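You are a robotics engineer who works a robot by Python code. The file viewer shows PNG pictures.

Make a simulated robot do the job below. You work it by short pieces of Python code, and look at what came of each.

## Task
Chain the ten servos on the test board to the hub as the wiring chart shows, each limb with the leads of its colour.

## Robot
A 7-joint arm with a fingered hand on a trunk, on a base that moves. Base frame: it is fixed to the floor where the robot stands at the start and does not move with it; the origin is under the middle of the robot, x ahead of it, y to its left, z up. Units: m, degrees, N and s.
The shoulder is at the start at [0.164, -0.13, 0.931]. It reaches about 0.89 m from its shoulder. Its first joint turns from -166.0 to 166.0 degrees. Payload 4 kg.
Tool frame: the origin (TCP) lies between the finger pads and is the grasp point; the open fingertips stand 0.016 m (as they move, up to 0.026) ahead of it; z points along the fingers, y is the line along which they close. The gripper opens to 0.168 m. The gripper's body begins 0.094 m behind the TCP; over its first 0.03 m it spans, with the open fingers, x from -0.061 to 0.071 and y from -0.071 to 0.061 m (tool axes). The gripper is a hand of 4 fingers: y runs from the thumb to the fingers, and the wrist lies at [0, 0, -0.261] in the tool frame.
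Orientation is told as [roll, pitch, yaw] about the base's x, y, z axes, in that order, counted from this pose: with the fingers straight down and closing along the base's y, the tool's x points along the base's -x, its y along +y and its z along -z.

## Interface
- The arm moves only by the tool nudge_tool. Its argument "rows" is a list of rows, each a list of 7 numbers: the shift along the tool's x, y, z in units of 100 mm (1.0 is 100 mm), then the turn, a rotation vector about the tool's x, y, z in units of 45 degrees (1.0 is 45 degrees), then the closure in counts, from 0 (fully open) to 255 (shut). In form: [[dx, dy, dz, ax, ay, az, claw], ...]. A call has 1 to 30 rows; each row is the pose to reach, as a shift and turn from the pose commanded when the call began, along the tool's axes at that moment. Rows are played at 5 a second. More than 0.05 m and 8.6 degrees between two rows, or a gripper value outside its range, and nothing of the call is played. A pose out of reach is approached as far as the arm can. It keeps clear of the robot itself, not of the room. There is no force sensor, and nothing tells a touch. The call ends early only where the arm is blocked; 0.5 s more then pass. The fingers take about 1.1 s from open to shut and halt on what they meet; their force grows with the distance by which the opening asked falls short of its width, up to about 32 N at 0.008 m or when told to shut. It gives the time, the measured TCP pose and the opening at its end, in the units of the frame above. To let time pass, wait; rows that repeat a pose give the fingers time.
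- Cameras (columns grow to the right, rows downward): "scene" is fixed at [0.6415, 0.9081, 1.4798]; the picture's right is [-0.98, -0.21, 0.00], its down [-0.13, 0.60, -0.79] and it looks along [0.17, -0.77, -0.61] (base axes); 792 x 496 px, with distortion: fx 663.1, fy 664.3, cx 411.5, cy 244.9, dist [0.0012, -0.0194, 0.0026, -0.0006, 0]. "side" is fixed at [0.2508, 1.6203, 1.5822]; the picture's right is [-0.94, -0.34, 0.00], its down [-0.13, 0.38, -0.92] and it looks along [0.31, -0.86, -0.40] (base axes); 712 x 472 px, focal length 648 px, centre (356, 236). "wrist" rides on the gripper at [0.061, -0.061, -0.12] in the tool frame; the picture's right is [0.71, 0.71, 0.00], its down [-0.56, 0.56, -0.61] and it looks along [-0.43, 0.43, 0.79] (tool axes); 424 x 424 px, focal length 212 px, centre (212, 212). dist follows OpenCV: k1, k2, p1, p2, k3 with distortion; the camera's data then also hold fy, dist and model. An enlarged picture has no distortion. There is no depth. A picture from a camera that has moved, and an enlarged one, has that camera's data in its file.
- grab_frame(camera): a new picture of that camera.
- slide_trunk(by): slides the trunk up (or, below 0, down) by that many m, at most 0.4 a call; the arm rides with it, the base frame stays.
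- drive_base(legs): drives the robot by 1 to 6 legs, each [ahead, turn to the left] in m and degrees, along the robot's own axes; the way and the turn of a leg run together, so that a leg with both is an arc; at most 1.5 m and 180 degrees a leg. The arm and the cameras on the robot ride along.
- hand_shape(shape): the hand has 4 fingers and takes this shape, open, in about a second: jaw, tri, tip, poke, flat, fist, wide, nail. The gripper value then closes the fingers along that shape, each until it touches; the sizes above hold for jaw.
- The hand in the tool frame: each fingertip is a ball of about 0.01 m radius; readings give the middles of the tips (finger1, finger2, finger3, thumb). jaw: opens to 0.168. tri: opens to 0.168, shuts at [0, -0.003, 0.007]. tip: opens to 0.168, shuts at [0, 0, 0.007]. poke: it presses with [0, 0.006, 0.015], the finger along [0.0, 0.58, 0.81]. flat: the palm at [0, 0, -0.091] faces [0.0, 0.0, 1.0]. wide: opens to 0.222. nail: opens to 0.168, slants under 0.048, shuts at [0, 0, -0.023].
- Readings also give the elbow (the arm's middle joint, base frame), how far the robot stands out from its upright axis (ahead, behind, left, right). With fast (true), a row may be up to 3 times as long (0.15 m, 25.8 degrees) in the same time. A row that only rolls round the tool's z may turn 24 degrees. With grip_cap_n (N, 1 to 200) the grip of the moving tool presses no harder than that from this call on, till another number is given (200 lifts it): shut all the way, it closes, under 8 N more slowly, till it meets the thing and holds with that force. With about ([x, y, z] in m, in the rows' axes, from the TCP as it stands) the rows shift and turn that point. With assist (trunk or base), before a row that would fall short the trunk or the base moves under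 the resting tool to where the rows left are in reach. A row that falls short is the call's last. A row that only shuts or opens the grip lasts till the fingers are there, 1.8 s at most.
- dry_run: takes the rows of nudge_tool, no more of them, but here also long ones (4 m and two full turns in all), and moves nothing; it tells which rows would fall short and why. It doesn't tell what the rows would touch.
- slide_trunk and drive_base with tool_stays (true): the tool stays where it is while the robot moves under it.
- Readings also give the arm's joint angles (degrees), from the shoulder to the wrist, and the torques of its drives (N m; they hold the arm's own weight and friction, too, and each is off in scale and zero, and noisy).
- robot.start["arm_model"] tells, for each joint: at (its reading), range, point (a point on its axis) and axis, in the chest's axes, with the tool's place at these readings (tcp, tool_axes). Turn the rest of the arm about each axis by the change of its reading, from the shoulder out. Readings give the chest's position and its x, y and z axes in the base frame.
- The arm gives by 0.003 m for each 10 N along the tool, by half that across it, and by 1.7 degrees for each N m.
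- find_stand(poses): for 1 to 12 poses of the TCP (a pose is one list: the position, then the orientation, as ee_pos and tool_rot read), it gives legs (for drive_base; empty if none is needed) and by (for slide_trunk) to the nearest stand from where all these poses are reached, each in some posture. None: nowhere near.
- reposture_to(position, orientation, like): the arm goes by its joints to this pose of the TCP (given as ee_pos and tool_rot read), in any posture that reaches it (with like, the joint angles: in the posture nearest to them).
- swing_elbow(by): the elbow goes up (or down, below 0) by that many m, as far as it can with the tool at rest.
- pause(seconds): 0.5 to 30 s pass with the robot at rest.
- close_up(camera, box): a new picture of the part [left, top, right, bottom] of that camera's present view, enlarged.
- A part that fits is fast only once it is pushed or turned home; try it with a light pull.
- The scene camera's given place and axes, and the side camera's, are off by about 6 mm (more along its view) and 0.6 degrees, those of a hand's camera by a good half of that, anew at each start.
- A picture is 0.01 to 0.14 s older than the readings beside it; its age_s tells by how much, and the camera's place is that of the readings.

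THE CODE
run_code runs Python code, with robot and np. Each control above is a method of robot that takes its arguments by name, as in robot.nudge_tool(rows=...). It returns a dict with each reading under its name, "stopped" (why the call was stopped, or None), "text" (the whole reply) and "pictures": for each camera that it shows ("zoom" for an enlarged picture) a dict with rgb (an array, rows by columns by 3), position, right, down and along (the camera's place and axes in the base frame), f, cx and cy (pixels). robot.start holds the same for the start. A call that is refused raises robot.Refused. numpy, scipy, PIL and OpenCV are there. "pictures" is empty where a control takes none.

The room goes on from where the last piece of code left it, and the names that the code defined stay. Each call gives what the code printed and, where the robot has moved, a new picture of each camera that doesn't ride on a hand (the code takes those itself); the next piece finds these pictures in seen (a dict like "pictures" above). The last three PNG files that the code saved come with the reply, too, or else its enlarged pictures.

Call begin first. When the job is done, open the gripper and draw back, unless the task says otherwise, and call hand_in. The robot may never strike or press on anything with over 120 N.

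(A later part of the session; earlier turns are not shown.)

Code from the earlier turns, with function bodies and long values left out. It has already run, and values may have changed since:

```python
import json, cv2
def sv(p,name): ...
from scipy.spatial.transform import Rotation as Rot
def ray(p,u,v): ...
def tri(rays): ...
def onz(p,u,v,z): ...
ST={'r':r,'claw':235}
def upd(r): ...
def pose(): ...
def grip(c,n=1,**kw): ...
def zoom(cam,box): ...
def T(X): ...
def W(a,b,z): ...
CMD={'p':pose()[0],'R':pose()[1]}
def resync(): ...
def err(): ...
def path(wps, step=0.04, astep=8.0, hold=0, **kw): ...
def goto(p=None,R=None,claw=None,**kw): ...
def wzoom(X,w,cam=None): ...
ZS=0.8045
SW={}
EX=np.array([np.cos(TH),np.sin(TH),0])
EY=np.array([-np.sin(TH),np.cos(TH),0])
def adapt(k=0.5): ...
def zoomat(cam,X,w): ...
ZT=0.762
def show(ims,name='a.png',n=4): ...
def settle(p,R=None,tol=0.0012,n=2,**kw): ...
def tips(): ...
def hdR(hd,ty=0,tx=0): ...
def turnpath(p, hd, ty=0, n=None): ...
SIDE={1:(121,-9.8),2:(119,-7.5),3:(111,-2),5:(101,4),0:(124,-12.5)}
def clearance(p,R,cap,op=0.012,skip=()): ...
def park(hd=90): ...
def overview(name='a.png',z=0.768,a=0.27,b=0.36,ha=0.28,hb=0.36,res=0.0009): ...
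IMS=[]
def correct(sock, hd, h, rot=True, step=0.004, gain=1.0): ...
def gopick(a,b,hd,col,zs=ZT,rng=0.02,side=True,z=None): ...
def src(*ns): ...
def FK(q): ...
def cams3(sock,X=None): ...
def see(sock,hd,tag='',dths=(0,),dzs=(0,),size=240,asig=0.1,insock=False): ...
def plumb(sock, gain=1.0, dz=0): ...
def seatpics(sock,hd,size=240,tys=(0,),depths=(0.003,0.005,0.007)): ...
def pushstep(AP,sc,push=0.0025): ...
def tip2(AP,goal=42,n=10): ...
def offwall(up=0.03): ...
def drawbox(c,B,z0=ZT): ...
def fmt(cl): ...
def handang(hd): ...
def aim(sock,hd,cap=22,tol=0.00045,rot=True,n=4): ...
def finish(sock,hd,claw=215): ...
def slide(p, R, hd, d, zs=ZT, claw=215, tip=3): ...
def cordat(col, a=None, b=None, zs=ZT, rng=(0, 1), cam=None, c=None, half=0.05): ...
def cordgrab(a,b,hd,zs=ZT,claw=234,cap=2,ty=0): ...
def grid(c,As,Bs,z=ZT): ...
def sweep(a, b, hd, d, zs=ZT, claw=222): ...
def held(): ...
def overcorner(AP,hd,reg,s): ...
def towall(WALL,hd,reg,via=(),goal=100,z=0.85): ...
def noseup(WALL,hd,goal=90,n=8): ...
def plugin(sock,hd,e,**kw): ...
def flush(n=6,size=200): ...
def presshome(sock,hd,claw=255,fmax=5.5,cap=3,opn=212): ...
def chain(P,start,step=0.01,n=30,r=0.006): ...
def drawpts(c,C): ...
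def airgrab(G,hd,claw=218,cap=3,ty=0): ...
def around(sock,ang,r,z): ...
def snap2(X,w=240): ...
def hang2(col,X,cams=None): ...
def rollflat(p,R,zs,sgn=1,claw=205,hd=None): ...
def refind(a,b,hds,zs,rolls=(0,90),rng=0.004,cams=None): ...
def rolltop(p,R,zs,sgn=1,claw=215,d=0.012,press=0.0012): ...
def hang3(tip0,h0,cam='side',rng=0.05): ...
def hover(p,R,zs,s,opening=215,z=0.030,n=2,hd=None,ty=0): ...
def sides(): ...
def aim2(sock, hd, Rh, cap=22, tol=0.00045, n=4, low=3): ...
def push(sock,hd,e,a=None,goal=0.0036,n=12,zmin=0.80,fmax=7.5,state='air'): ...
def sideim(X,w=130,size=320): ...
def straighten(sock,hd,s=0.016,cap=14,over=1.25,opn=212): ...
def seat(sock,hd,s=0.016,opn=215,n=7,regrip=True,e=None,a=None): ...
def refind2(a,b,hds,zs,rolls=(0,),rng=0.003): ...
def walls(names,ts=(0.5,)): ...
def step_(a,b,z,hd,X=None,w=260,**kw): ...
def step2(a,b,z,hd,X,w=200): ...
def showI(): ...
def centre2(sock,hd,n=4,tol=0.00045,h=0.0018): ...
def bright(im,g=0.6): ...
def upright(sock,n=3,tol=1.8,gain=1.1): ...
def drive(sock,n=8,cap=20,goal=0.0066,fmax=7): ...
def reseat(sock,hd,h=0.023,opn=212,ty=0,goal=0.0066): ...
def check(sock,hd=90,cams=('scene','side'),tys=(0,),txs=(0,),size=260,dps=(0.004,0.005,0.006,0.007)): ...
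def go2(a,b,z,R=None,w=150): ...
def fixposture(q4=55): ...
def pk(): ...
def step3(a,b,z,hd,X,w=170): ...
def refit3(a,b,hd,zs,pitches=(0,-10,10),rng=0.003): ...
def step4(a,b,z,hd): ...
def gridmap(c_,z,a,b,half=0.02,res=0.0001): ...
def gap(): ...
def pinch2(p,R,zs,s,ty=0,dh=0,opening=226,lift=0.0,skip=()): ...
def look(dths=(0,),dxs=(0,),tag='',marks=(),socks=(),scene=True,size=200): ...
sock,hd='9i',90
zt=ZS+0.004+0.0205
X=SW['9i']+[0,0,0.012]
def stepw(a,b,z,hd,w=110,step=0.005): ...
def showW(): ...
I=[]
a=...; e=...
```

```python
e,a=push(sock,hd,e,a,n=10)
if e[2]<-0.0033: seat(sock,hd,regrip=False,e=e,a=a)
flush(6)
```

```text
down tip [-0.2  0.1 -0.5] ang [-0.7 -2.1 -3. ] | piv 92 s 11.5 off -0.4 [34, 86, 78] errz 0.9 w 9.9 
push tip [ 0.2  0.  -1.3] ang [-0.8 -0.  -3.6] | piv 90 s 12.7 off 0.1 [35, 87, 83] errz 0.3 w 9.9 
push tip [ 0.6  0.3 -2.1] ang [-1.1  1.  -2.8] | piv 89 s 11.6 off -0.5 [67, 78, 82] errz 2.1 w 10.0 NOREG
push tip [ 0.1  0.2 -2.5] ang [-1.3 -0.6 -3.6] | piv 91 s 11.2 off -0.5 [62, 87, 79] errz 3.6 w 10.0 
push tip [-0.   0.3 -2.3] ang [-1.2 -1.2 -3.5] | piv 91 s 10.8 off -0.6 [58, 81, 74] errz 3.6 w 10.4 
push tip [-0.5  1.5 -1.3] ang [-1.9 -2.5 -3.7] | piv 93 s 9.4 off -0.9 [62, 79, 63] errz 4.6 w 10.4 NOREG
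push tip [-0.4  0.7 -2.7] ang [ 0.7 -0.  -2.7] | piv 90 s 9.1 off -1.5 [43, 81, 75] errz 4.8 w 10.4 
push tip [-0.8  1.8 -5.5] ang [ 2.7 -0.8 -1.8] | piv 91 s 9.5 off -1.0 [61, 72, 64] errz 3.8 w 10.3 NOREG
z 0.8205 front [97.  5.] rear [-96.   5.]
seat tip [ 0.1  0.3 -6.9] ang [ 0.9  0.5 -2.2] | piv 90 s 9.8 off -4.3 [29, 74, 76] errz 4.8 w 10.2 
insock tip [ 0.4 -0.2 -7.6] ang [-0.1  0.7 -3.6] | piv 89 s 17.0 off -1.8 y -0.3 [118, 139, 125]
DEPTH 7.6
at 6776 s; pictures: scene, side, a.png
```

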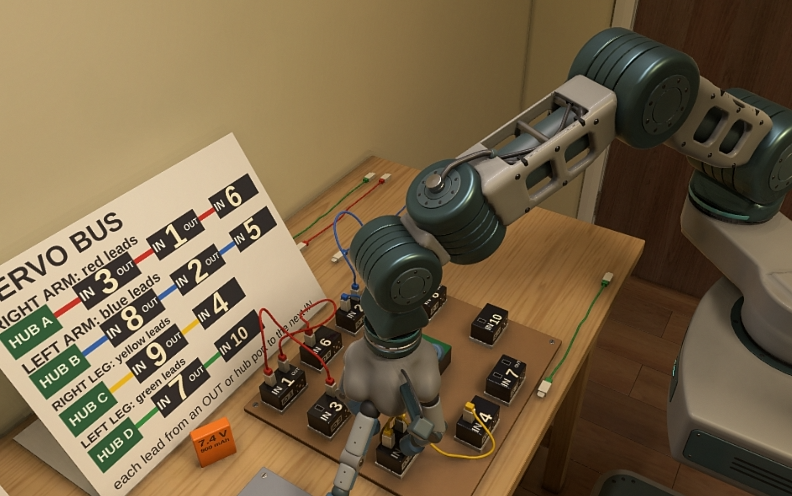

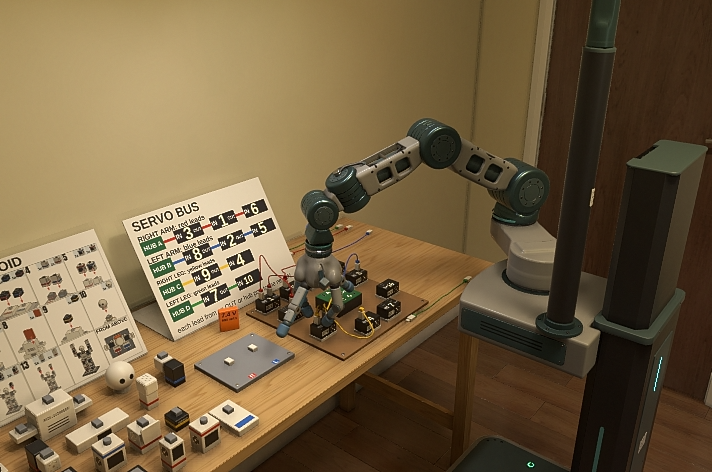

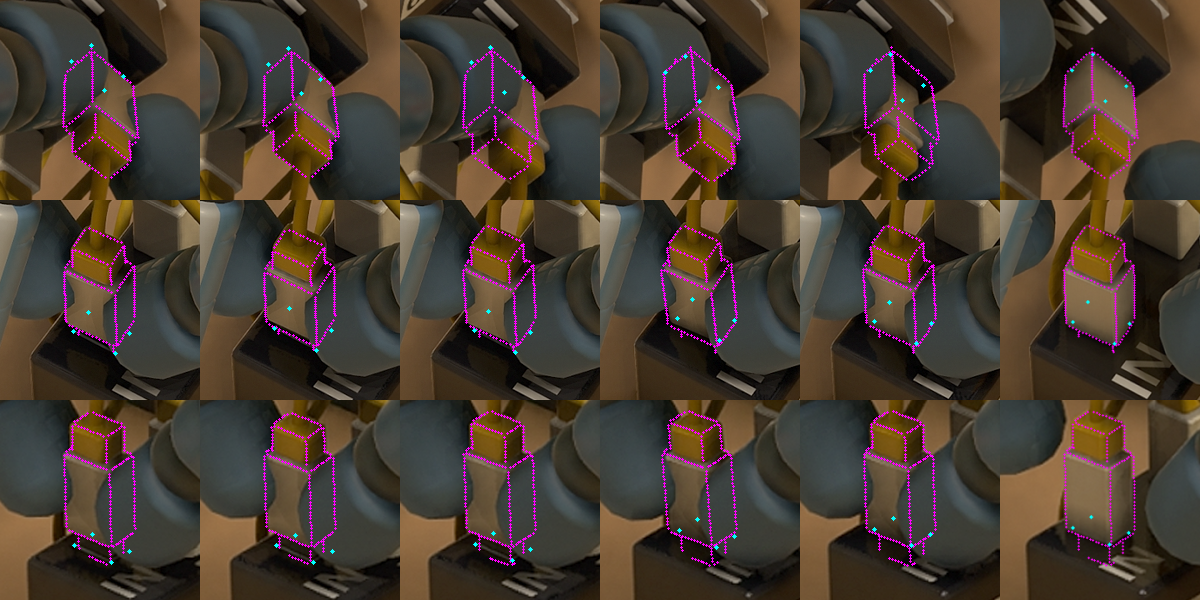

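```python
goto(CMD['p']+[0,0,0.03],claw=205,step=0.006,hold=1);goto(CMD['p']+[0,0,0.09],step=0.015,hold=1)
print(ST['r']['joint angles'])
park(90)
IMS.clear()
for s_ in ('9i','9o','C','4i','8o'): check(s_,size=200)
flush(5)
overview('b.png')
```

```text
[39.3, -100.8, 41.9, 64.5, 8.0, 71.9, 49.6]
9i tip [ 0.2  0.4 -6.6] top leans a -0.1 b -0.5 deg [109, 105] alt [(6.6, 214), (6.5, 213), (6.8, 213), (6.7, 211)]
9o tip [-0.3  0.2 -6.9] top leans a 1.4 b -2.0 deg [123, 118] alt [(6.9, 241), (6.8, 240), (7.0, 238), (6.9, 221)]
C tip [-0.4  0.4 -6.4] top leans a -0.5 b -1.8 deg [102, 118] alt [(6.4, 220), (6.5, 218), (6.6, 209), (6.6, 206)]
4i tip [-0.2  0.3 -6.6] top leans a -0.0 b -0.5 deg [138, 108] alt [(6.7, 246), (6.6, 246), (6.8, 244), (6.9, 244)]
8o tip [ 0.2 -0.1 -6.6] top leans a -0.6 b 1.0 deg [105, 101] alt [(6.6, 206), (6.4, 205), (6.5, 205), (6.4, 195)]
at 6782 s; pictures: scene, side, a.png, b.png
```

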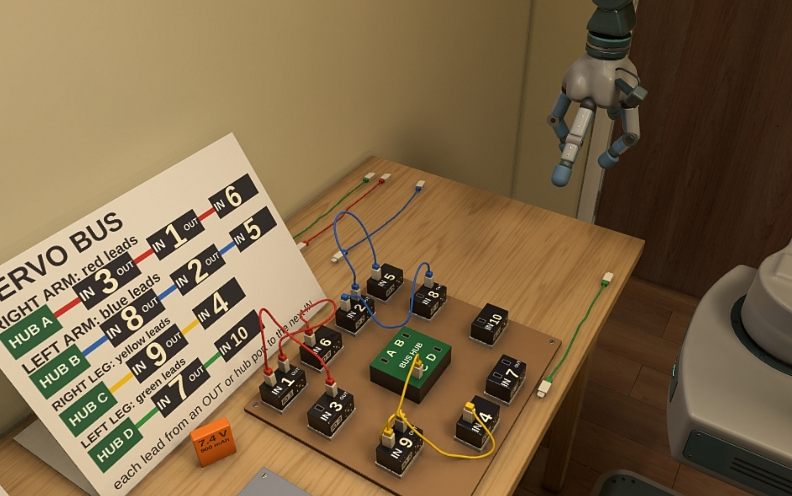

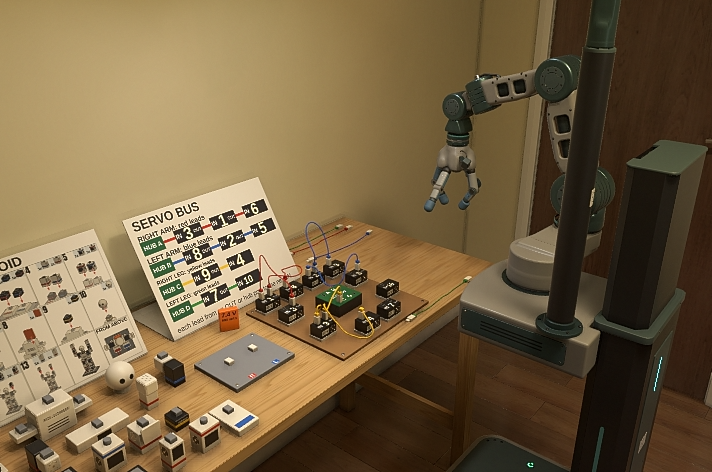

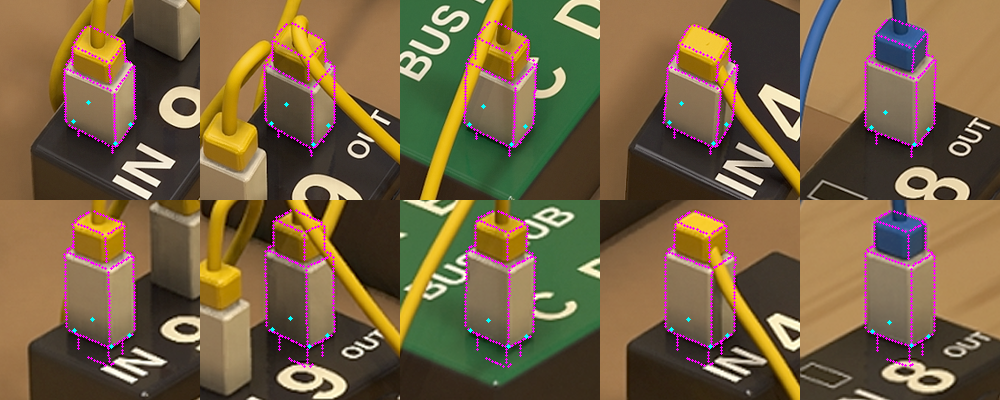

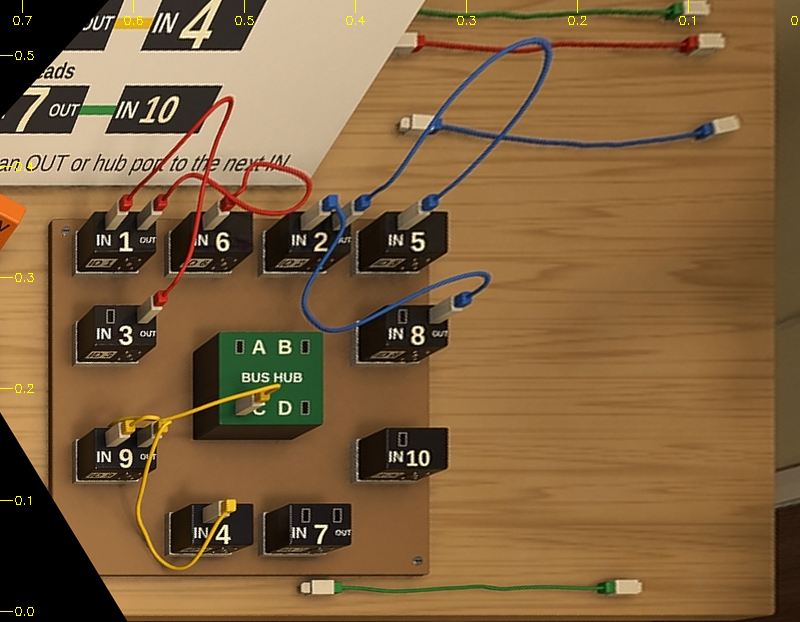

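```python
p,R=gopick(0.436,0.068,102,'blue',ZT,side=False)
print(ST['r']['joint angles'])
```

```text
time: 6785.0
ee_pos: [0.8324, -0.1992, 0.9692]
tool_rot: [-0.1, 0.0, -98.7]
grip_width: 0.0335
shape: tip
fingertips: [[0.1242, -0.0004, -0.0118], [0.0002, 0.0257, 0.0066], [-0.124, 0.0006, -0.0136], [-0.0007, -0.0263, 0.0073]]
joint angles: [23.4, -2.0, 65.5, 17.0, -0.8, 97.6, -31.3]
joint torques: [0.02, 0.32, -21.38, -5.26, 0.13, 0.05, -0.13]
elbow: [0.6213, -0.0162, 1.1579]
out of reach, approached as far as the arm can: row 9 (row 9: the arm can't take that pose from this posture; short by 0.029 m and 1.0 degrees)
joints allow a turn about the tool's z of: [200.0, -140.0]
trunk travel left (down, up): [-0.566, 0.024]
robot x, y, heading: [0.2504, 0.2795, -19.1]
stands out: [0.784, 0.262, 0.267, 0.397]
chest position: [0.2496, 0.2801, 1.0799]
chest axes: [[0.9436, -0.331, 0.0001], [0.331, 0.9436, 0.0002], [-0.0002, -0.0002, 1.0]]
Traceback (most recent call last):
  File "code326", line 1, in <module>
    p,R=gopick(0.436,0.068,102,'blue',ZT,side=False)
        ~~~~~~^^^^^^^^^^^^^^^^^^^^^^^^^^^^^^^^^^^^^^
  File "code93", line 6, in gopick
    path(turnpath(W(a-0.008*u[0],b-0.008*u[1],max(CMD['p'][2],0.90)),hd))
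    ~~~~^^^^^^^^^^^^^^^^^^^^^^^^^^^^^^^^^^^^^^^^^^^^^^^^^^^^^^^^^^^^^^^^^
  File "code11", line 22, in path
    print(r['text']); resync(); raise RuntimeError('stopped')
                                ^^^^^^^^^^^^^^^^^^^^^^^^^^^^^
RuntimeError: stopped
at 6785 s; pictures: scene, side
```

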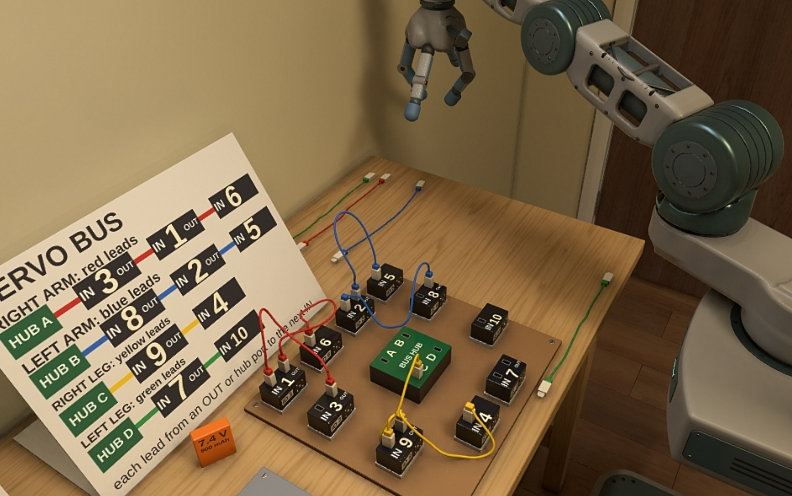

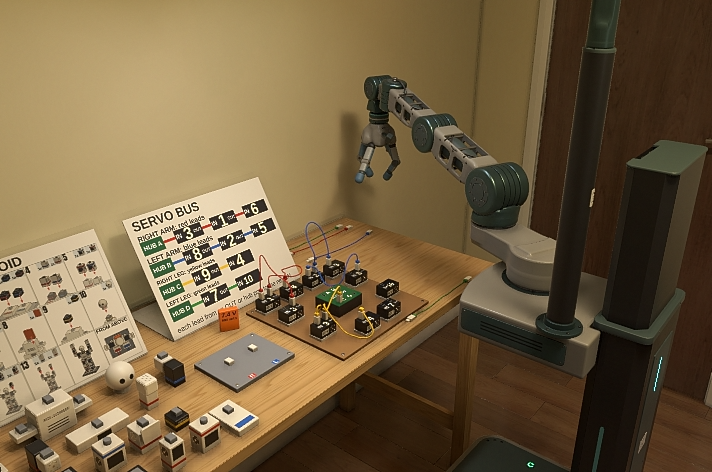

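```python
def dry(p,R):
    row=[float(x) for x in list(CMD['R'].T@(p-CMD['p'])*10)+list(Rot.from_matrix(CMD['R'].T@R).as_rotvec(degrees=True)/45)+[ST['claw']]]
    return robot.dry_run(rows=[row])['text']
print(T(pose()[0]),handang(102))
for q_ in ((0.436,0.06,0.83),(0.436,0.06,0.777),(0.51,0.085,0.777),(0.545,0.095,0.777)):
    print(q_,dry(W(*q_),hdR(102))[:400]);print()
```

```text
[0.4067 0.0654 0.9692] [0.1 0.  1.1]
(0.436, 0.06, 0.83) would fall short: row 1 (row 1: the arm can't take that pose from this posture; short by 0.037 m and 0.0 degrees; no clear posture reaches the last pose from here; it does with the base 0.1 m ahead and 0.0 to the left; it does with the tool turned by [-2.0, -15.0, 0.0] degrees about the base axes; with assist the robot looks for a place from which the rows are in reach)
fingertips at the last pose

(0.436, 0.06, 0.777) would fall short: row 1 (row 1: the arm can't take that pose from this posture; short by 0.049 m and 0.0 degrees; no clear posture reaches the last pose from here; it does with the base 0.1 m ahead and 0.0 to the left; it does with the tool turned by [-2.0, -15.0, 0.0] degrees about the base axes; with assist the robot looks for a place from which the rows are in reach)
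fingertips at the last pose

(0.51, 0.085, 0.777) would fall short: row 1 (row 1: the arm can't take that pose from this posture; short by 0.208 m and 1.0 degrees; no clear posture reaches the last pose from here; it does with the base 0.1 m ahead and 0.0 to the left; it does with the tool turned by [-4.0, -30.0, 0.0] degrees about the base axes; with assist the robot looks for a place from which the rows are in reach)
fingertips at the last pose

(0.545, 0.095, 0.777) would fall short: row 1 (row 1: the arm can't take that pose from this posture; short by 0.233 m and 1.0 degrees; no clear posture reaches the last pose from here; it does with the base 0.2 m ahead and 0.0 to the left; it does with the tool turned by [-4.0, -30.0, 0.0] degrees about the base axes; with assist the robot looks for a place from which the rows are in reach)
fingertips at the last pose
at 6785 s; pictures: scene, side
```

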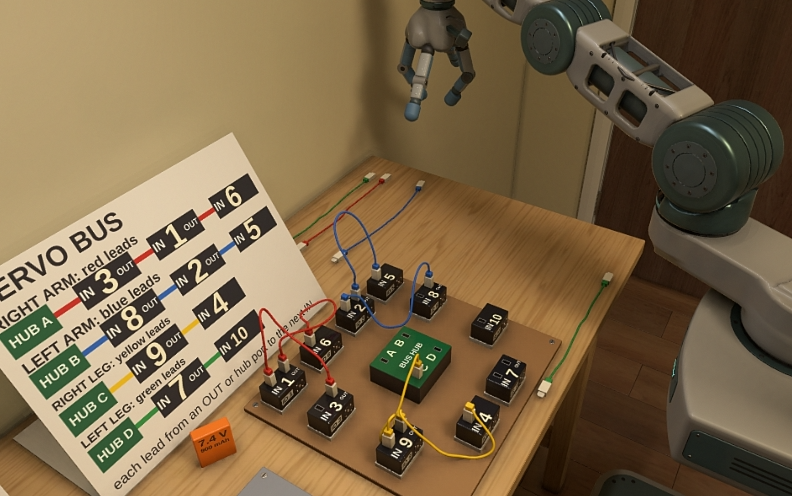

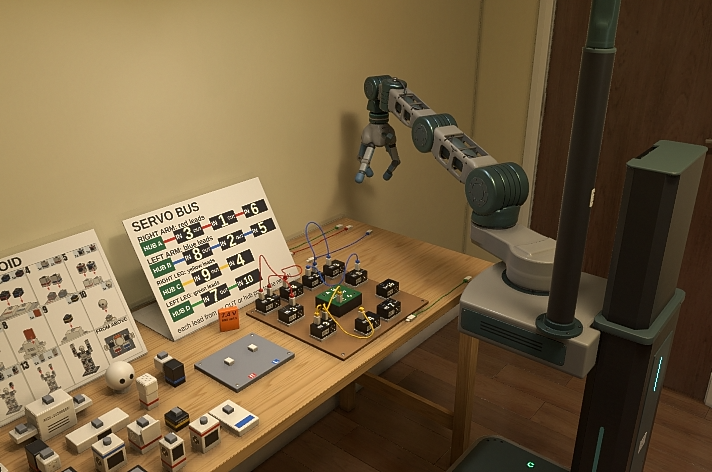

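```python
goto(W(0.30,0.12,0.97),hdR(102));ST['hd']=102
c1=zoom('scene',(560,230,792,496));c2=zoom('side',(400,220,700,472))
sv(c1,'a.png');sv(c2,'b.png')
print(ST['r']['robot x, y, heading'],T(np.r_[ST['r']['robot x, y, heading'][:2],0]),np.degrees(np.arctan2(EX[1],EX[0])),ST['r']['stands out'])
print(robot.start['text'][:1500])
```

```text
[0.2505, 0.2795, -19.1] [-0.3019  0.3218  0.    ] -19.55 [0.679, 0.262, 0.267, 0.341]
time: 0.0
ee_pos: [0.4102, -0.2767, 1.0499]
tool_rot: [0.0, 0.0, -0.1]
grip_width: 0.168
shape: jaw
fingertips: [[0.0923, -0.001, 0.0066], [-0.0005, 0.093, 0.0061], [-0.0932, -0.0004, 0.0071], [0.0002, -0.0933, 0.0069]]
joint angles: [51.4, -19.7, -7.8, 98.0, -3.5, 89.9, -118.2]
joint torques: [-0.07, 0.56, -8.04, -5.86, 0.09, 0.06, -0.1]
elbow: [0.1628, -0.128, 1.2775]
trunk travel left (down, up): [-0.495, 0.095]
robot x, y, heading: [0.0013, 0.0028, -0.1]
stands out: [0.514, 0.255, 0.267, 0.381]
chest position: [-0.0001, 0.0003, 1.0108]
chest axes: [[1.0, 0.0, 0.0], [0.0, 1.0, 0.0], [0.0, 0.0, 1.0]]
at 6787 s; pictures: scene, side, a.png, b.png
```

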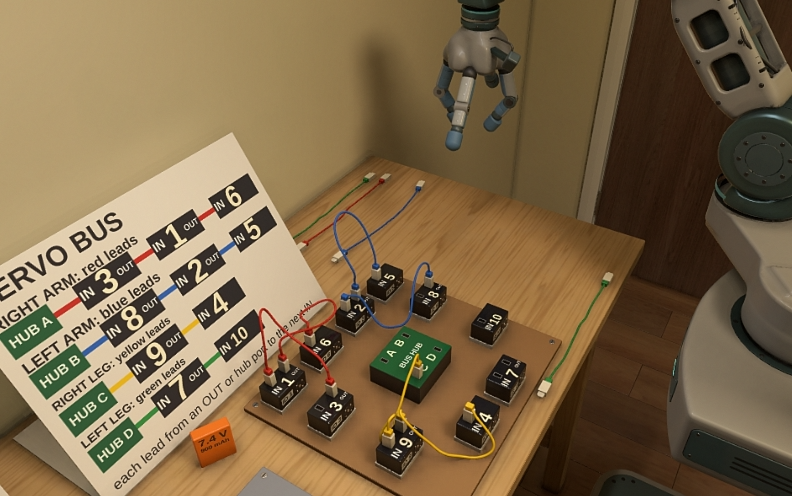

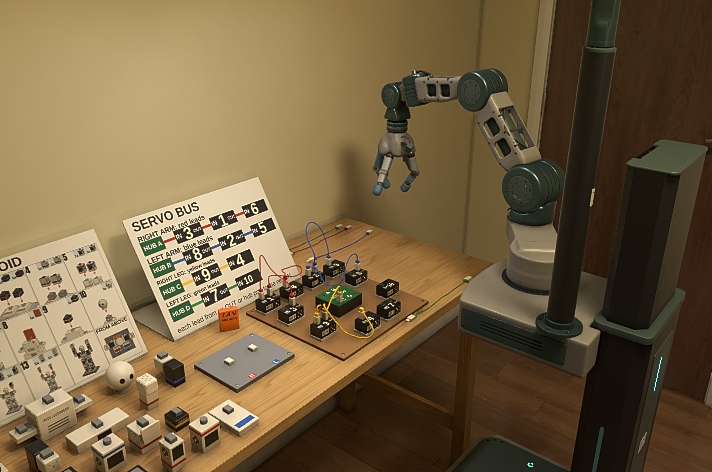

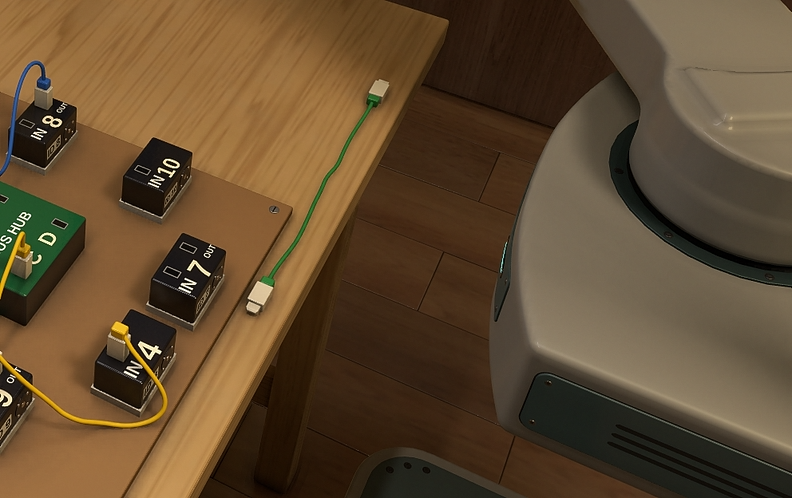

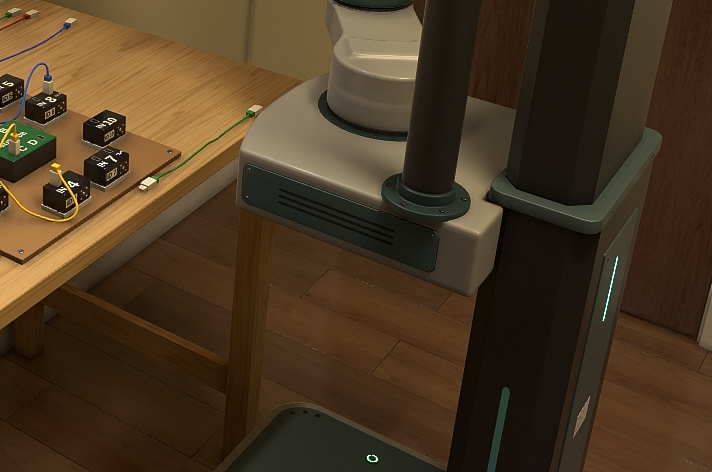

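```python
for nm,u,v in (('screw top',(549,381),(246,167)),('screw bot',(533,423),(245,198)),('corner',(502,428),(238,206)),('base corner',(400,462),(300,410))):
    B,r=tri([ray(c1,*u),ray(c2,*v)]);print(nm,T(B),np.round(r,4))
B=tri([ray(c1,549,381),ray(c2,246,167)])[0]
for uv in ((505,270),(530,190),(570,115),(490,340)):
    print(uv,[T(onz(c1,*uv,z)) for z in (0.84,0.88)])
print('leg foot',T(onz(c1,275,485,0.0)))
```

```text
screw top [-0.1731  0.5202  0.8962] [0.0016 0.0016]
screw bot [-0.1741  0.5185  0.8554] [0.0017 0.0017]
corner [-0.1611  0.5128  0.8356] [0.0003 0.0003]
base corner [-0.0905  0.1294  0.2425] [0.0008 0.0008]
(505, 270) [array([-0.1306,  0.3909,  0.84  ]), array([-0.1314,  0.4318,  0.88  ])]
(530, 190) [array([-0.1265,  0.3047,  0.84  ]), array([-0.1276,  0.351 ,  0.88  ])]
(570, 115) [array([-0.1329,  0.2052,  0.84  ]), array([-0.1336,  0.2577,  0.88  ])]
(490, 340) [array([-0.1375,  0.4551,  0.84  ]), array([-0.1379,  0.492 ,  0.88  ])]
leg foot [0.0492 0.0694 0.    ]
at 6787 s; pictures: none, as the robot has not moved
```

```python
goto(W(0.12,0.05,1.0),hdR(90));ST['hd']=90
BASE0=list(ST['r']['robot x, y, heading'])
r=upd(robot.drive_base(legs=[[0.05,0]]));print(r['stopped'],r['robot x, y, heading'])
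r=upd(robot.drive_base(legs=[[0,20]]));print(r['stopped'],r['robot x, y, heading'])
resync();print(T(np.r_[r['robot x, y, heading'][:2],0]),T(pose()[0]))
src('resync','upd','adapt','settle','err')
```

```text
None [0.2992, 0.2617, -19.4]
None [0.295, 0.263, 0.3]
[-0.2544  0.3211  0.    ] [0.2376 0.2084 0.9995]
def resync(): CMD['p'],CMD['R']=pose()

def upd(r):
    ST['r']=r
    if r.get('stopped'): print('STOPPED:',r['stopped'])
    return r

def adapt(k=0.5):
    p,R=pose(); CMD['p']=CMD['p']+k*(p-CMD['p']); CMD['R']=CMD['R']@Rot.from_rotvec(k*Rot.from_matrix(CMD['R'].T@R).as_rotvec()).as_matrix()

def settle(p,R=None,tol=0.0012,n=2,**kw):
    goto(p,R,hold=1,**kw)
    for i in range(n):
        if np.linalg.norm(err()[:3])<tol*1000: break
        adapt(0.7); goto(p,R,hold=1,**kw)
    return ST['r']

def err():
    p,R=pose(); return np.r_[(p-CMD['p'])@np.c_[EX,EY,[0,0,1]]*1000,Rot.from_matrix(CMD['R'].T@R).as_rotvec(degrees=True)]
at 6791 s; pictures: scene, side
```

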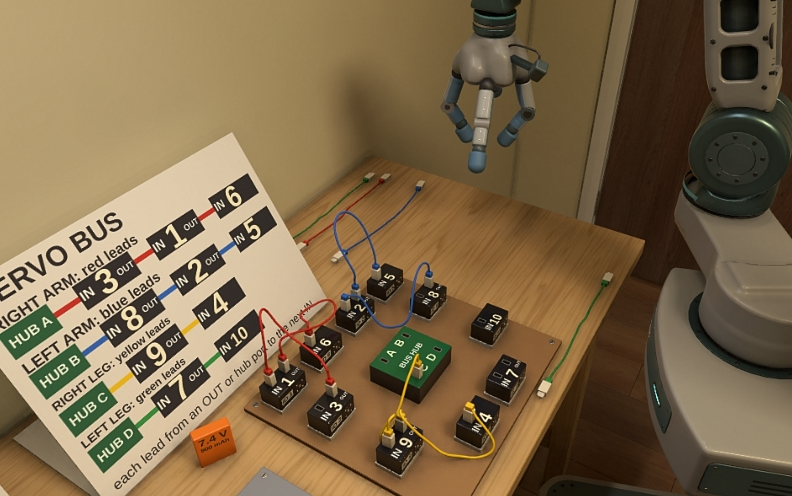

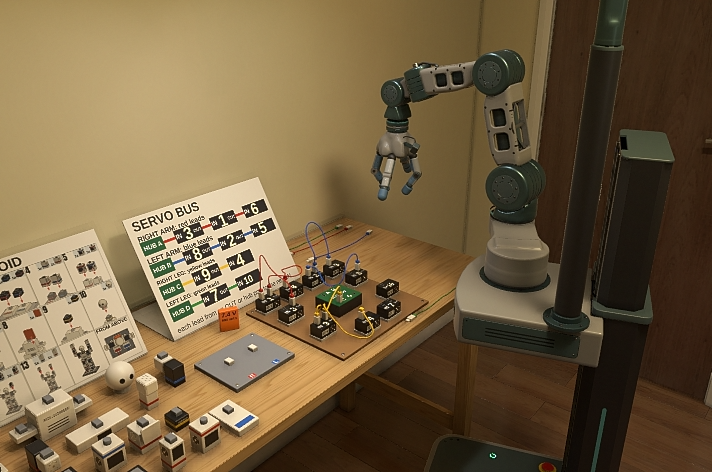

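```python
print([np.round(j['point'],3) for j in robot.start['arm_model']['joints'][:3]] if 'joints' in robot.start['arm_model'] else robot.start['arm_model'])
r=upd(robot.drive_base(legs=[[0.10,0]]));print(r['stopped'],r['robot x, y, heading'])
resync();print(T(np.r_[r['robot x, y, heading'][:2],0]),T(pose()[0]));ST['hd']=110
for q_ in ((0.436,0.06,0.777),(0.51,0.085,0.777),(0.545,0.095,0.777),(0.545,0.095,0.83),(0.1,0.05,0.777),(0.13,0.3,0.777)):
    print(q_,dry(W(*q_),hdR(95))[:200]);print()
```

```text
{'at': [51.38, -19.69, -7.83, 97.95, -3.52, 89.88, -118.17], 'range': [[-164.0, 164.0], [-135.0, 135.0], [-84.0, 118.0], [2.0, 147.0], [-84.0, 84.0], [-115.0, 115.0], [-172.0, 172.0]], 'point': [[0.06, 0.0, -0.1597], [0.1636, -0.1297, -0.0797], [0.1636, -0.1297, 0.0001], [0.1635, -0.1296, 0.2648], [0.3436, -0.2407, 0.3003], [0.4096, -0.2761, 0.3001], [0.4096, -0.2761, 0.2301]], 'axis': [[0.0, 0.0, -1.0], [0.0, 0.0, -1.0], [0.5253, 0.8509, 0.0], [0.5253, 0.8509, 0.0], [-0.0018, 0.0011, -1.0], [0.4721, 0.8815, 0.0001], [0.0001, 0.0001, -1.0]], 'slides': [False, False, False, False, False, False, False], 'tcp': [0.4096, -0.2761, 0.0394], 'tool_axes': [[-1.0, 0.0, -0.0001], [0.0, 1.0, 0.0001], [0.0001, 0.0001, -1.0]]}
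None [0.3996, 0.2656, 0.2]
[-0.1567  0.3586  0.    ] [0.3332 0.2406 0.9982]
(0.436, 0.06, 0.777) every row is in reach
fingertips at the last pose, as now bent (base frame): [[0.889, -0.094, 0.789], [0.883, -0.22, 0.771], [0.827, -0.334, 0.79], [0.833, -0.207, 0.77]]

(0.51, 0.085, 0.777) every row is in reach
fingertips at the last pose, as now bent (base frame): [[0.967, -0.095, 0.789], [0.961, -0.221, 0.771], [0.905, -0.335, 0.79], [0.911, -0.208, 0.77]]

(0.545, 0.095, 0.777) every row is in reach
fingertips at the last pose, as now bent (base frame): [[1.003, -0.097, 0.789], [0.997, -0.224, 0.771], [0.941, -0.337, 0.79], [0.947, -0.211, 0.77]]

(0.545, 0.095, 0.83) every row is in reach
fingertips at the last pose, as now bent (base frame): [[1.004, -0.097, 0.842], [0.998, -0.224, 0.824], [0.941, -0.337, 0.843], [0.947, -0.211, 0.823]]

(0.1, 0.05, 0.777) every row is in reach
fingertips at the last pose, as now bent (base frame): [[0.569, 0.009, 0.79], [0.563, -0.117, 0.772], [0.507, -0.231, 0.791], [0.513, -0.104, 0.771]]

(0.13, 0.3, 0.777) every row is in reach
fingertips at the last pose, as now bent (base frame): [[0.681, 0.235, 0.789], [0.675, 0.108, 0.771], [0.619, -0.005, 0.791], [0.625, 0.121, 0.771]]
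at 6792 s; pictures: scene, side
```

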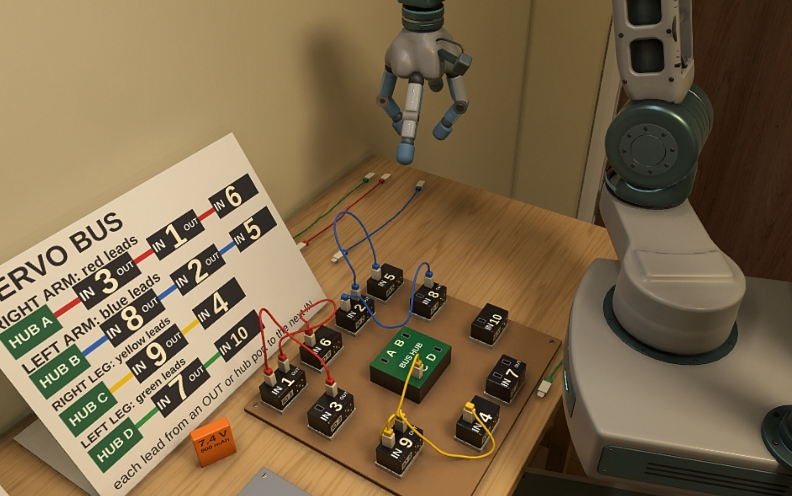

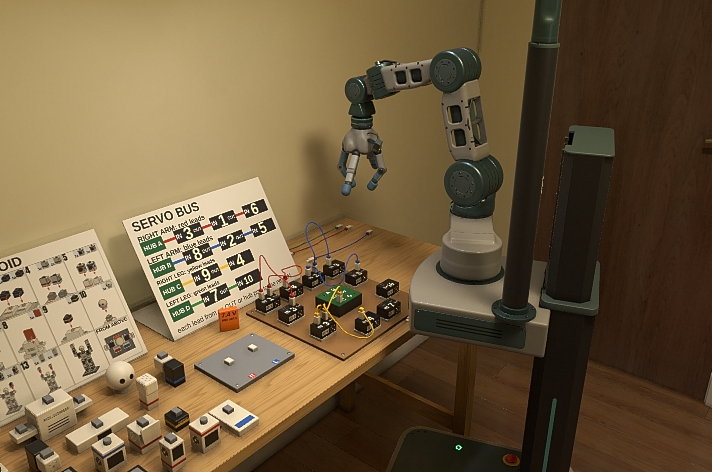

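```python
path(turnpath(W(0.40,0.08,0.95),102))
p,R=gopick(0.436,0.068,102,'blue',ZT,side=False)
print(ST['r']['joint angles'],ST['r']['chest position'])
```

```text
guess 1.38 0.4356 0.0700 -78
centre [0.4365 0.069  0.7648] heading -78.1 down -0.3 widthaxis az -168.1 el -2.3 [156, 129]
[76.3, -35.2, 50.6, 74.1, 0.4, 55.3, -34.0] [0.3984, 0.2655, 1.0826]
at 6797 s; pictures: scene, side, b.png
```

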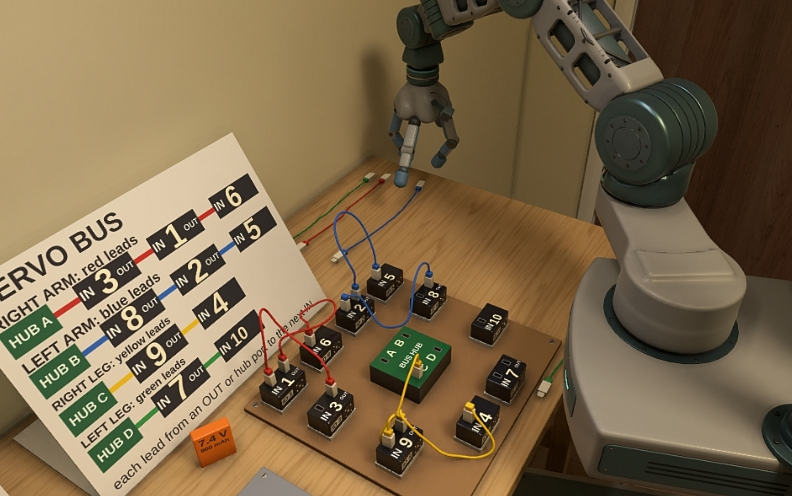

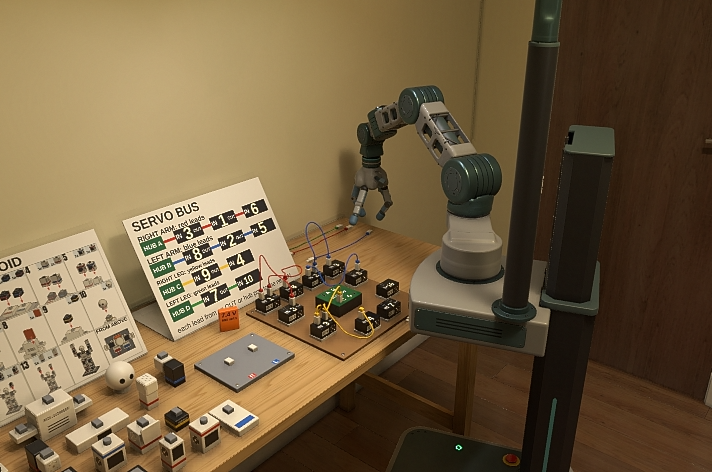

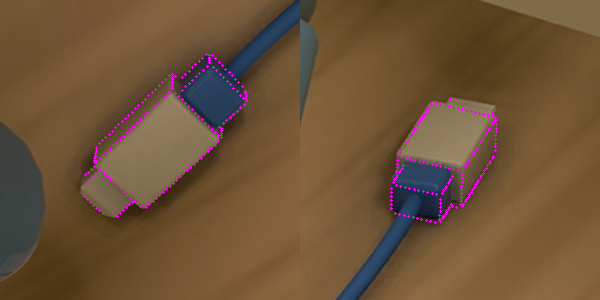

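```python
def rpick(p,R,zs=ZT,s=0.0135,dh=180,lift=0.010,skip=(),opening=215,ty=0):
    zz=R[:,2];h=np.degrees(np.arctan2(zz@EY,zz@EX));hh=h+dh;hh+=360*round((ST['hd']-hh)/360);G=np.r_[(p-zz*s)[:2],0]
    settle(G+[0,0,zs+0.036],hdR(hh,ty),claw=opening,step=0.01,grip_cap_n=1);ST['hd']=hh
    c=T(p-zz*0.00975);p,R,ims=refind(c[0],c[1],(h,),zs,rolls=(0,),rng=0.002)
    show(ims,'b.png')
    pinch2(p,R,zs,s,ty=ty,dh=dh,lift=lift,skip=skip);return p,R
p,R=rpick(p,R)
X=pose()[0];show([cv2.resize(wzoom(X+[0,0,-0.008],130)['rgb'],(320,320))]+snap2(X,160),n=3)
```

```text
centre [0.437  0.0682 0.7649] heading -78.5 down -0.8 widthaxis az -168.5 el -1.0 [113, 129, 103]
{'rear': (15.8, 'table'), 'front': (15.8, 'table')}
pinch [ 0.9  2.1  1.2 -0.  -0.1 -0. ] 0.2 w 16.4 side x 123 z -11.0 | f2 [ 0.6 15.5  5.6] th [ -0.4 -17.1   6.4]
  up w 16.4 side x 123 z -11.0 | f2 [ 0.6 15.5  5.6] th [ -0.4 -17.1   6.4]
  up w 9.3 side x 124 z -13.5 | f2 [-0.4 13.7  7.4] th [ -0.4 -15.    7.1]
Traceback (most recent call last):
  File "code333", line 7, in <module>
    p,R=rpick(p,R)
        ~~~~~^^^^^
  File "code333", line 6, in rpick
    pinch2(p,R,zs,s,ty=ty,dh=dh,lift=lift,skip=skip);return p,R
    ~~~~~~^^^^^^^^^^^^^^^^^^^^^^^^^^^^^^^^^^^^^^^^^^
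  File "code306", line 20, in pinch2
    if lift: goto(CMD['p']+[0,0,lift],step=0.004,hold=1);held();print('lifted',tips())
                                                         ~~~~^^
  File "code162", line 2, in held
    if ST['r']['grip_width']<0.004: raise RuntimeError('dropped')
                                    ^^^^^^^^^^^^^^^^^^^^^^^^^^^^^
RuntimeError: dropped
at 6808 s; pictures: scene, side, b.png
```

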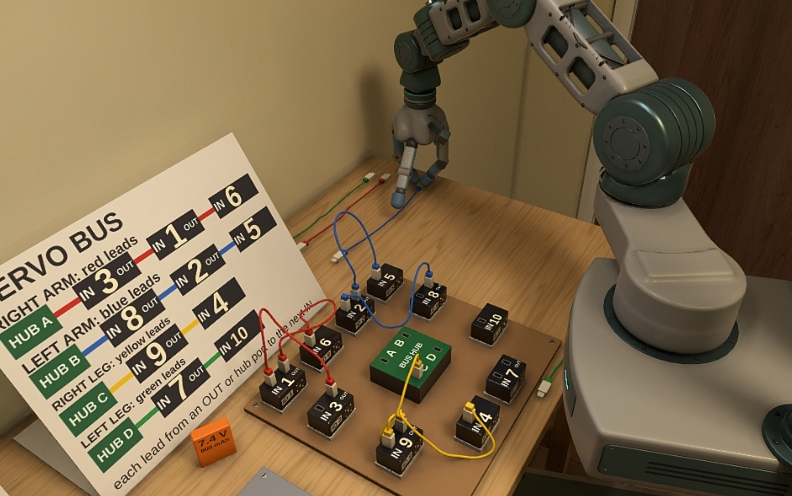

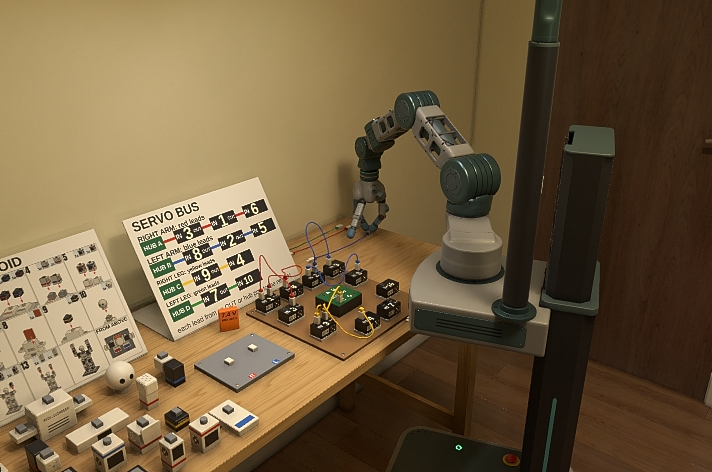

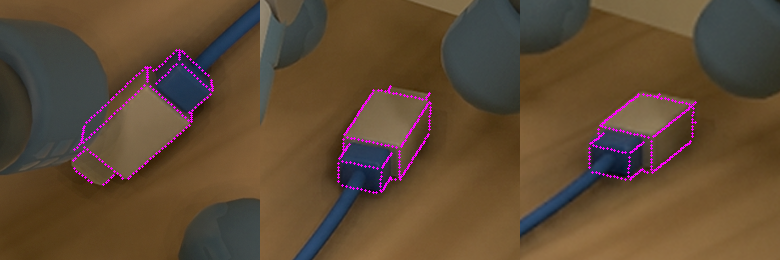

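```python
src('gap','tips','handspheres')
goto(W(*T(CMD['p'])[:2],ZT+0.036),claw=215,step=0.005,hold=3)
p,R,ims=refind(0.437,0.068,(-78,-90,-66),ZT,rolls=(0,90),rng=0.003);show(ims,'b.png')
print(T(pose()[0]),np.round(err(),1))
```

```text
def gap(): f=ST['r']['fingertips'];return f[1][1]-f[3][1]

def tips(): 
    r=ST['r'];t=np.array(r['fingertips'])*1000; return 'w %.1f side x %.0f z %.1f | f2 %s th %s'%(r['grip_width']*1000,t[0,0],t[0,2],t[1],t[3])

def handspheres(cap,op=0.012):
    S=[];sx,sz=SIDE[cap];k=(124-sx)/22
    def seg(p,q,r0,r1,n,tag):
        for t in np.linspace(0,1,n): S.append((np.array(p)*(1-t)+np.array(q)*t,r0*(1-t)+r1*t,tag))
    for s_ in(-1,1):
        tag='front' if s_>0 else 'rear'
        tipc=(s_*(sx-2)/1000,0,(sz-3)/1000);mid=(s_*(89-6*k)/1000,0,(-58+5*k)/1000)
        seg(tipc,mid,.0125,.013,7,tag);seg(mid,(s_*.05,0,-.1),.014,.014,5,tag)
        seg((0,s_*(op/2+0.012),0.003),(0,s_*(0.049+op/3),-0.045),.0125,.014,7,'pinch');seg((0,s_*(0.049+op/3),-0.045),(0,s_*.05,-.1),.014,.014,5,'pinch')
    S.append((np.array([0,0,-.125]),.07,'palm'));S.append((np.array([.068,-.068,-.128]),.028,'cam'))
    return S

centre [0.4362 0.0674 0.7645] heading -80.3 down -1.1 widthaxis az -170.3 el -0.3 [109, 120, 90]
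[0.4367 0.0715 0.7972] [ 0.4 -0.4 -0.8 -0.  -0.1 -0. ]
at 6809 s; pictures: scene, side, b.png
```

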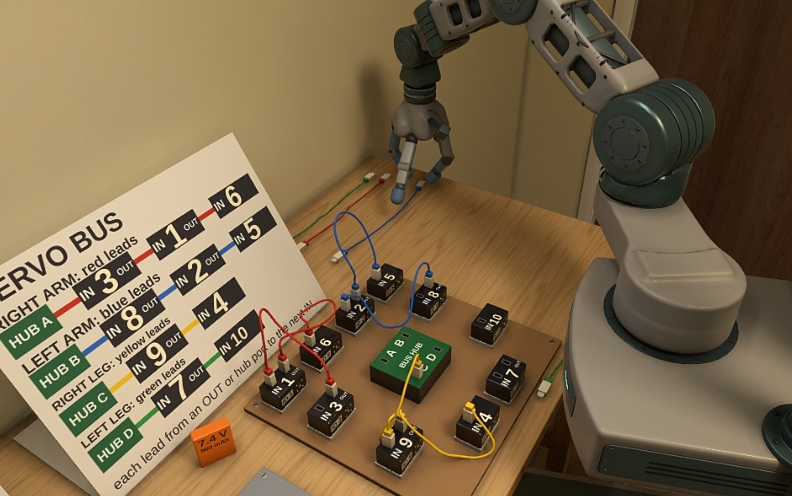

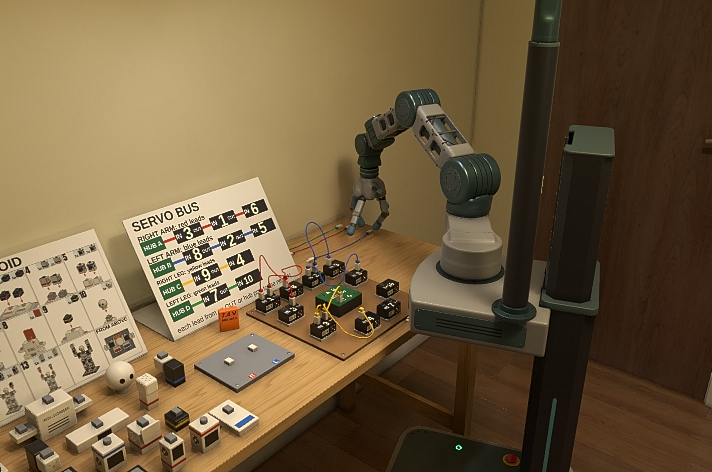

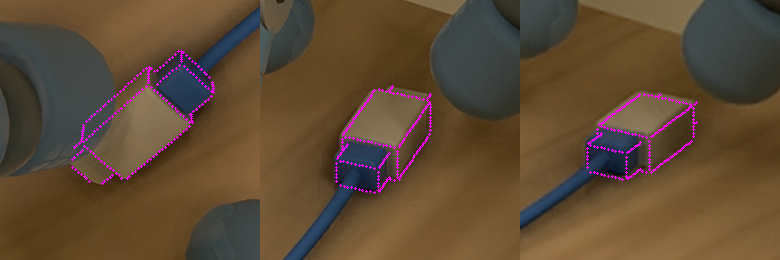

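```python
def zrel(zs=ZT): return round((pose()[0][2]-zs)*1000,1)
s=0.0135;zs=ZT
z=R[:,2];h=np.degrees(np.arctan2(z@EY,z@EX))+180;ST['hd']=h
Rg=hdR(h);G=np.r_[(p-z*s)[:2],0]
settle(G+[0,0,zs+0.027],Rg,claw=226,tol=0.001,grip_cap_n=1,step=0.012)
goto(G+[0,0,zs+0.0195],Rg,226,step=0.005,hold=1,grip_cap_n=1);adapt(0.6)
goto(G+[0,0,zs+0.0195],claw=232,hold=2);print(zrel(),np.round(err(),1),tips())
for zz in (0.017,0.016,0.015,0.014,0.013):
    goto(G+[0,0,zs+zz],step=0.0025,hold=2);print(zz,zrel(),np.round(err(),1),tips())
    if err()[2]>2: break
```

```text
19.3 [ 0.9  1.3 -0.2  0.  -0.   0. ] w 21.3 side x 121 z -11.4 | f2 [ 0.2 17.5  6.5] th [  0.4 -19.8   5.8]
0.017 16.8 [ 1.2  0.8 -0.2  0.  -0.   0. ] w 17.3 side x 124 z -12.5 | f2 [ 0.2 15.7  5.9] th [ -0.2 -17.9   6.2]
0.016 16.5 [ 1.3 -0.2  0.5  0.  -0.   0. ] w 16.8 side x 124 z -13.4 | f2 [-0.1 17.   5.7] th [ -1.1 -16.4   6.2]
0.015 16.6 [ 0.9 -0.5  1.6  0.  -0.1  0. ] w 14.6 side x 124 z -13.4 | f2 [-0.7 16.8  7.3] th [  0.3 -17.1   7. ]
0.014 16.5 [ 1.2 -0.4  2.5 -0.3 -0.2  0.1] w 16.0 side x 124 z -13.4 | f2 [ 0.1 15.5  7. ] th [  0.6 -17.7   6.3]
at 6817 s; pictures: scene, side
```

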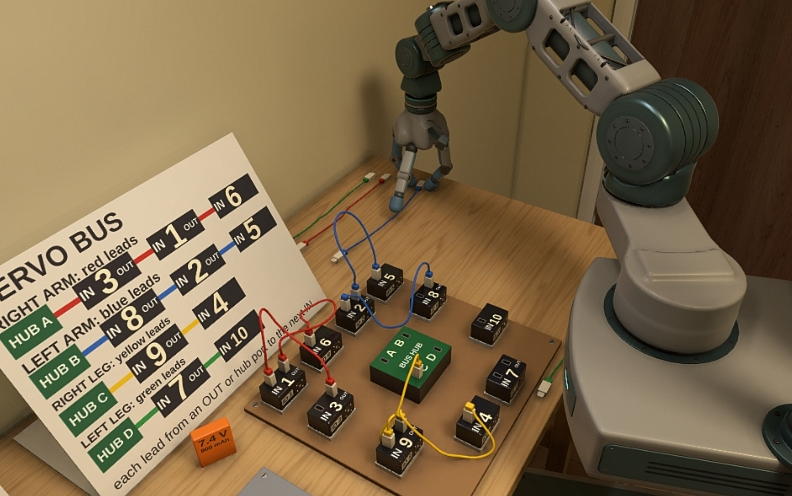

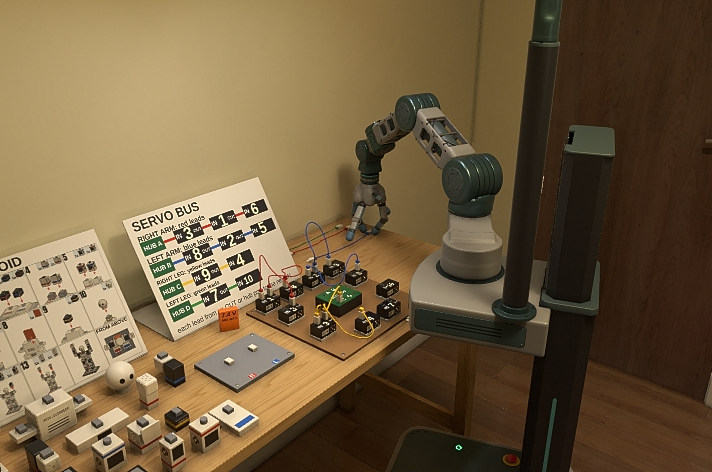

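```python
goto(G+[0,0,zs+0.0160],hold=2);print(zrel(),np.round(err(),1),tips())
X=pose()[0]+[0,0,-0.01];I=[[cv2.resize(wzoom(X,100)['rgb'],(320,320))]+snap2(X,100)]
grip(255,3,grip_cap_n=1);print(zrel(),np.round(err(),1),tips())
I.append([cv2.resize(wzoom(X,100)['rgb'],(320,320))]+snap2(X,100))
show([bright(x) for i in I for x in i],n=3)
```

```text
16.0 [ 1.4  0.3  0.   0.  -0.1  0. ] w 14.9 side x 124 z -13.4 | f2 [ 0.2 17.3  6.4] th [  0.6 -17.1   7.4]
16.1 [ 1.   0.2  0.1  0.  -0.   0. ] w 8.0 side x 122 z -12.0 | f2 [ 0.3 14.7  7.4] th [ -0.2 -14.4   6.9]
at 6819 s; pictures: scene, side, a.png
```

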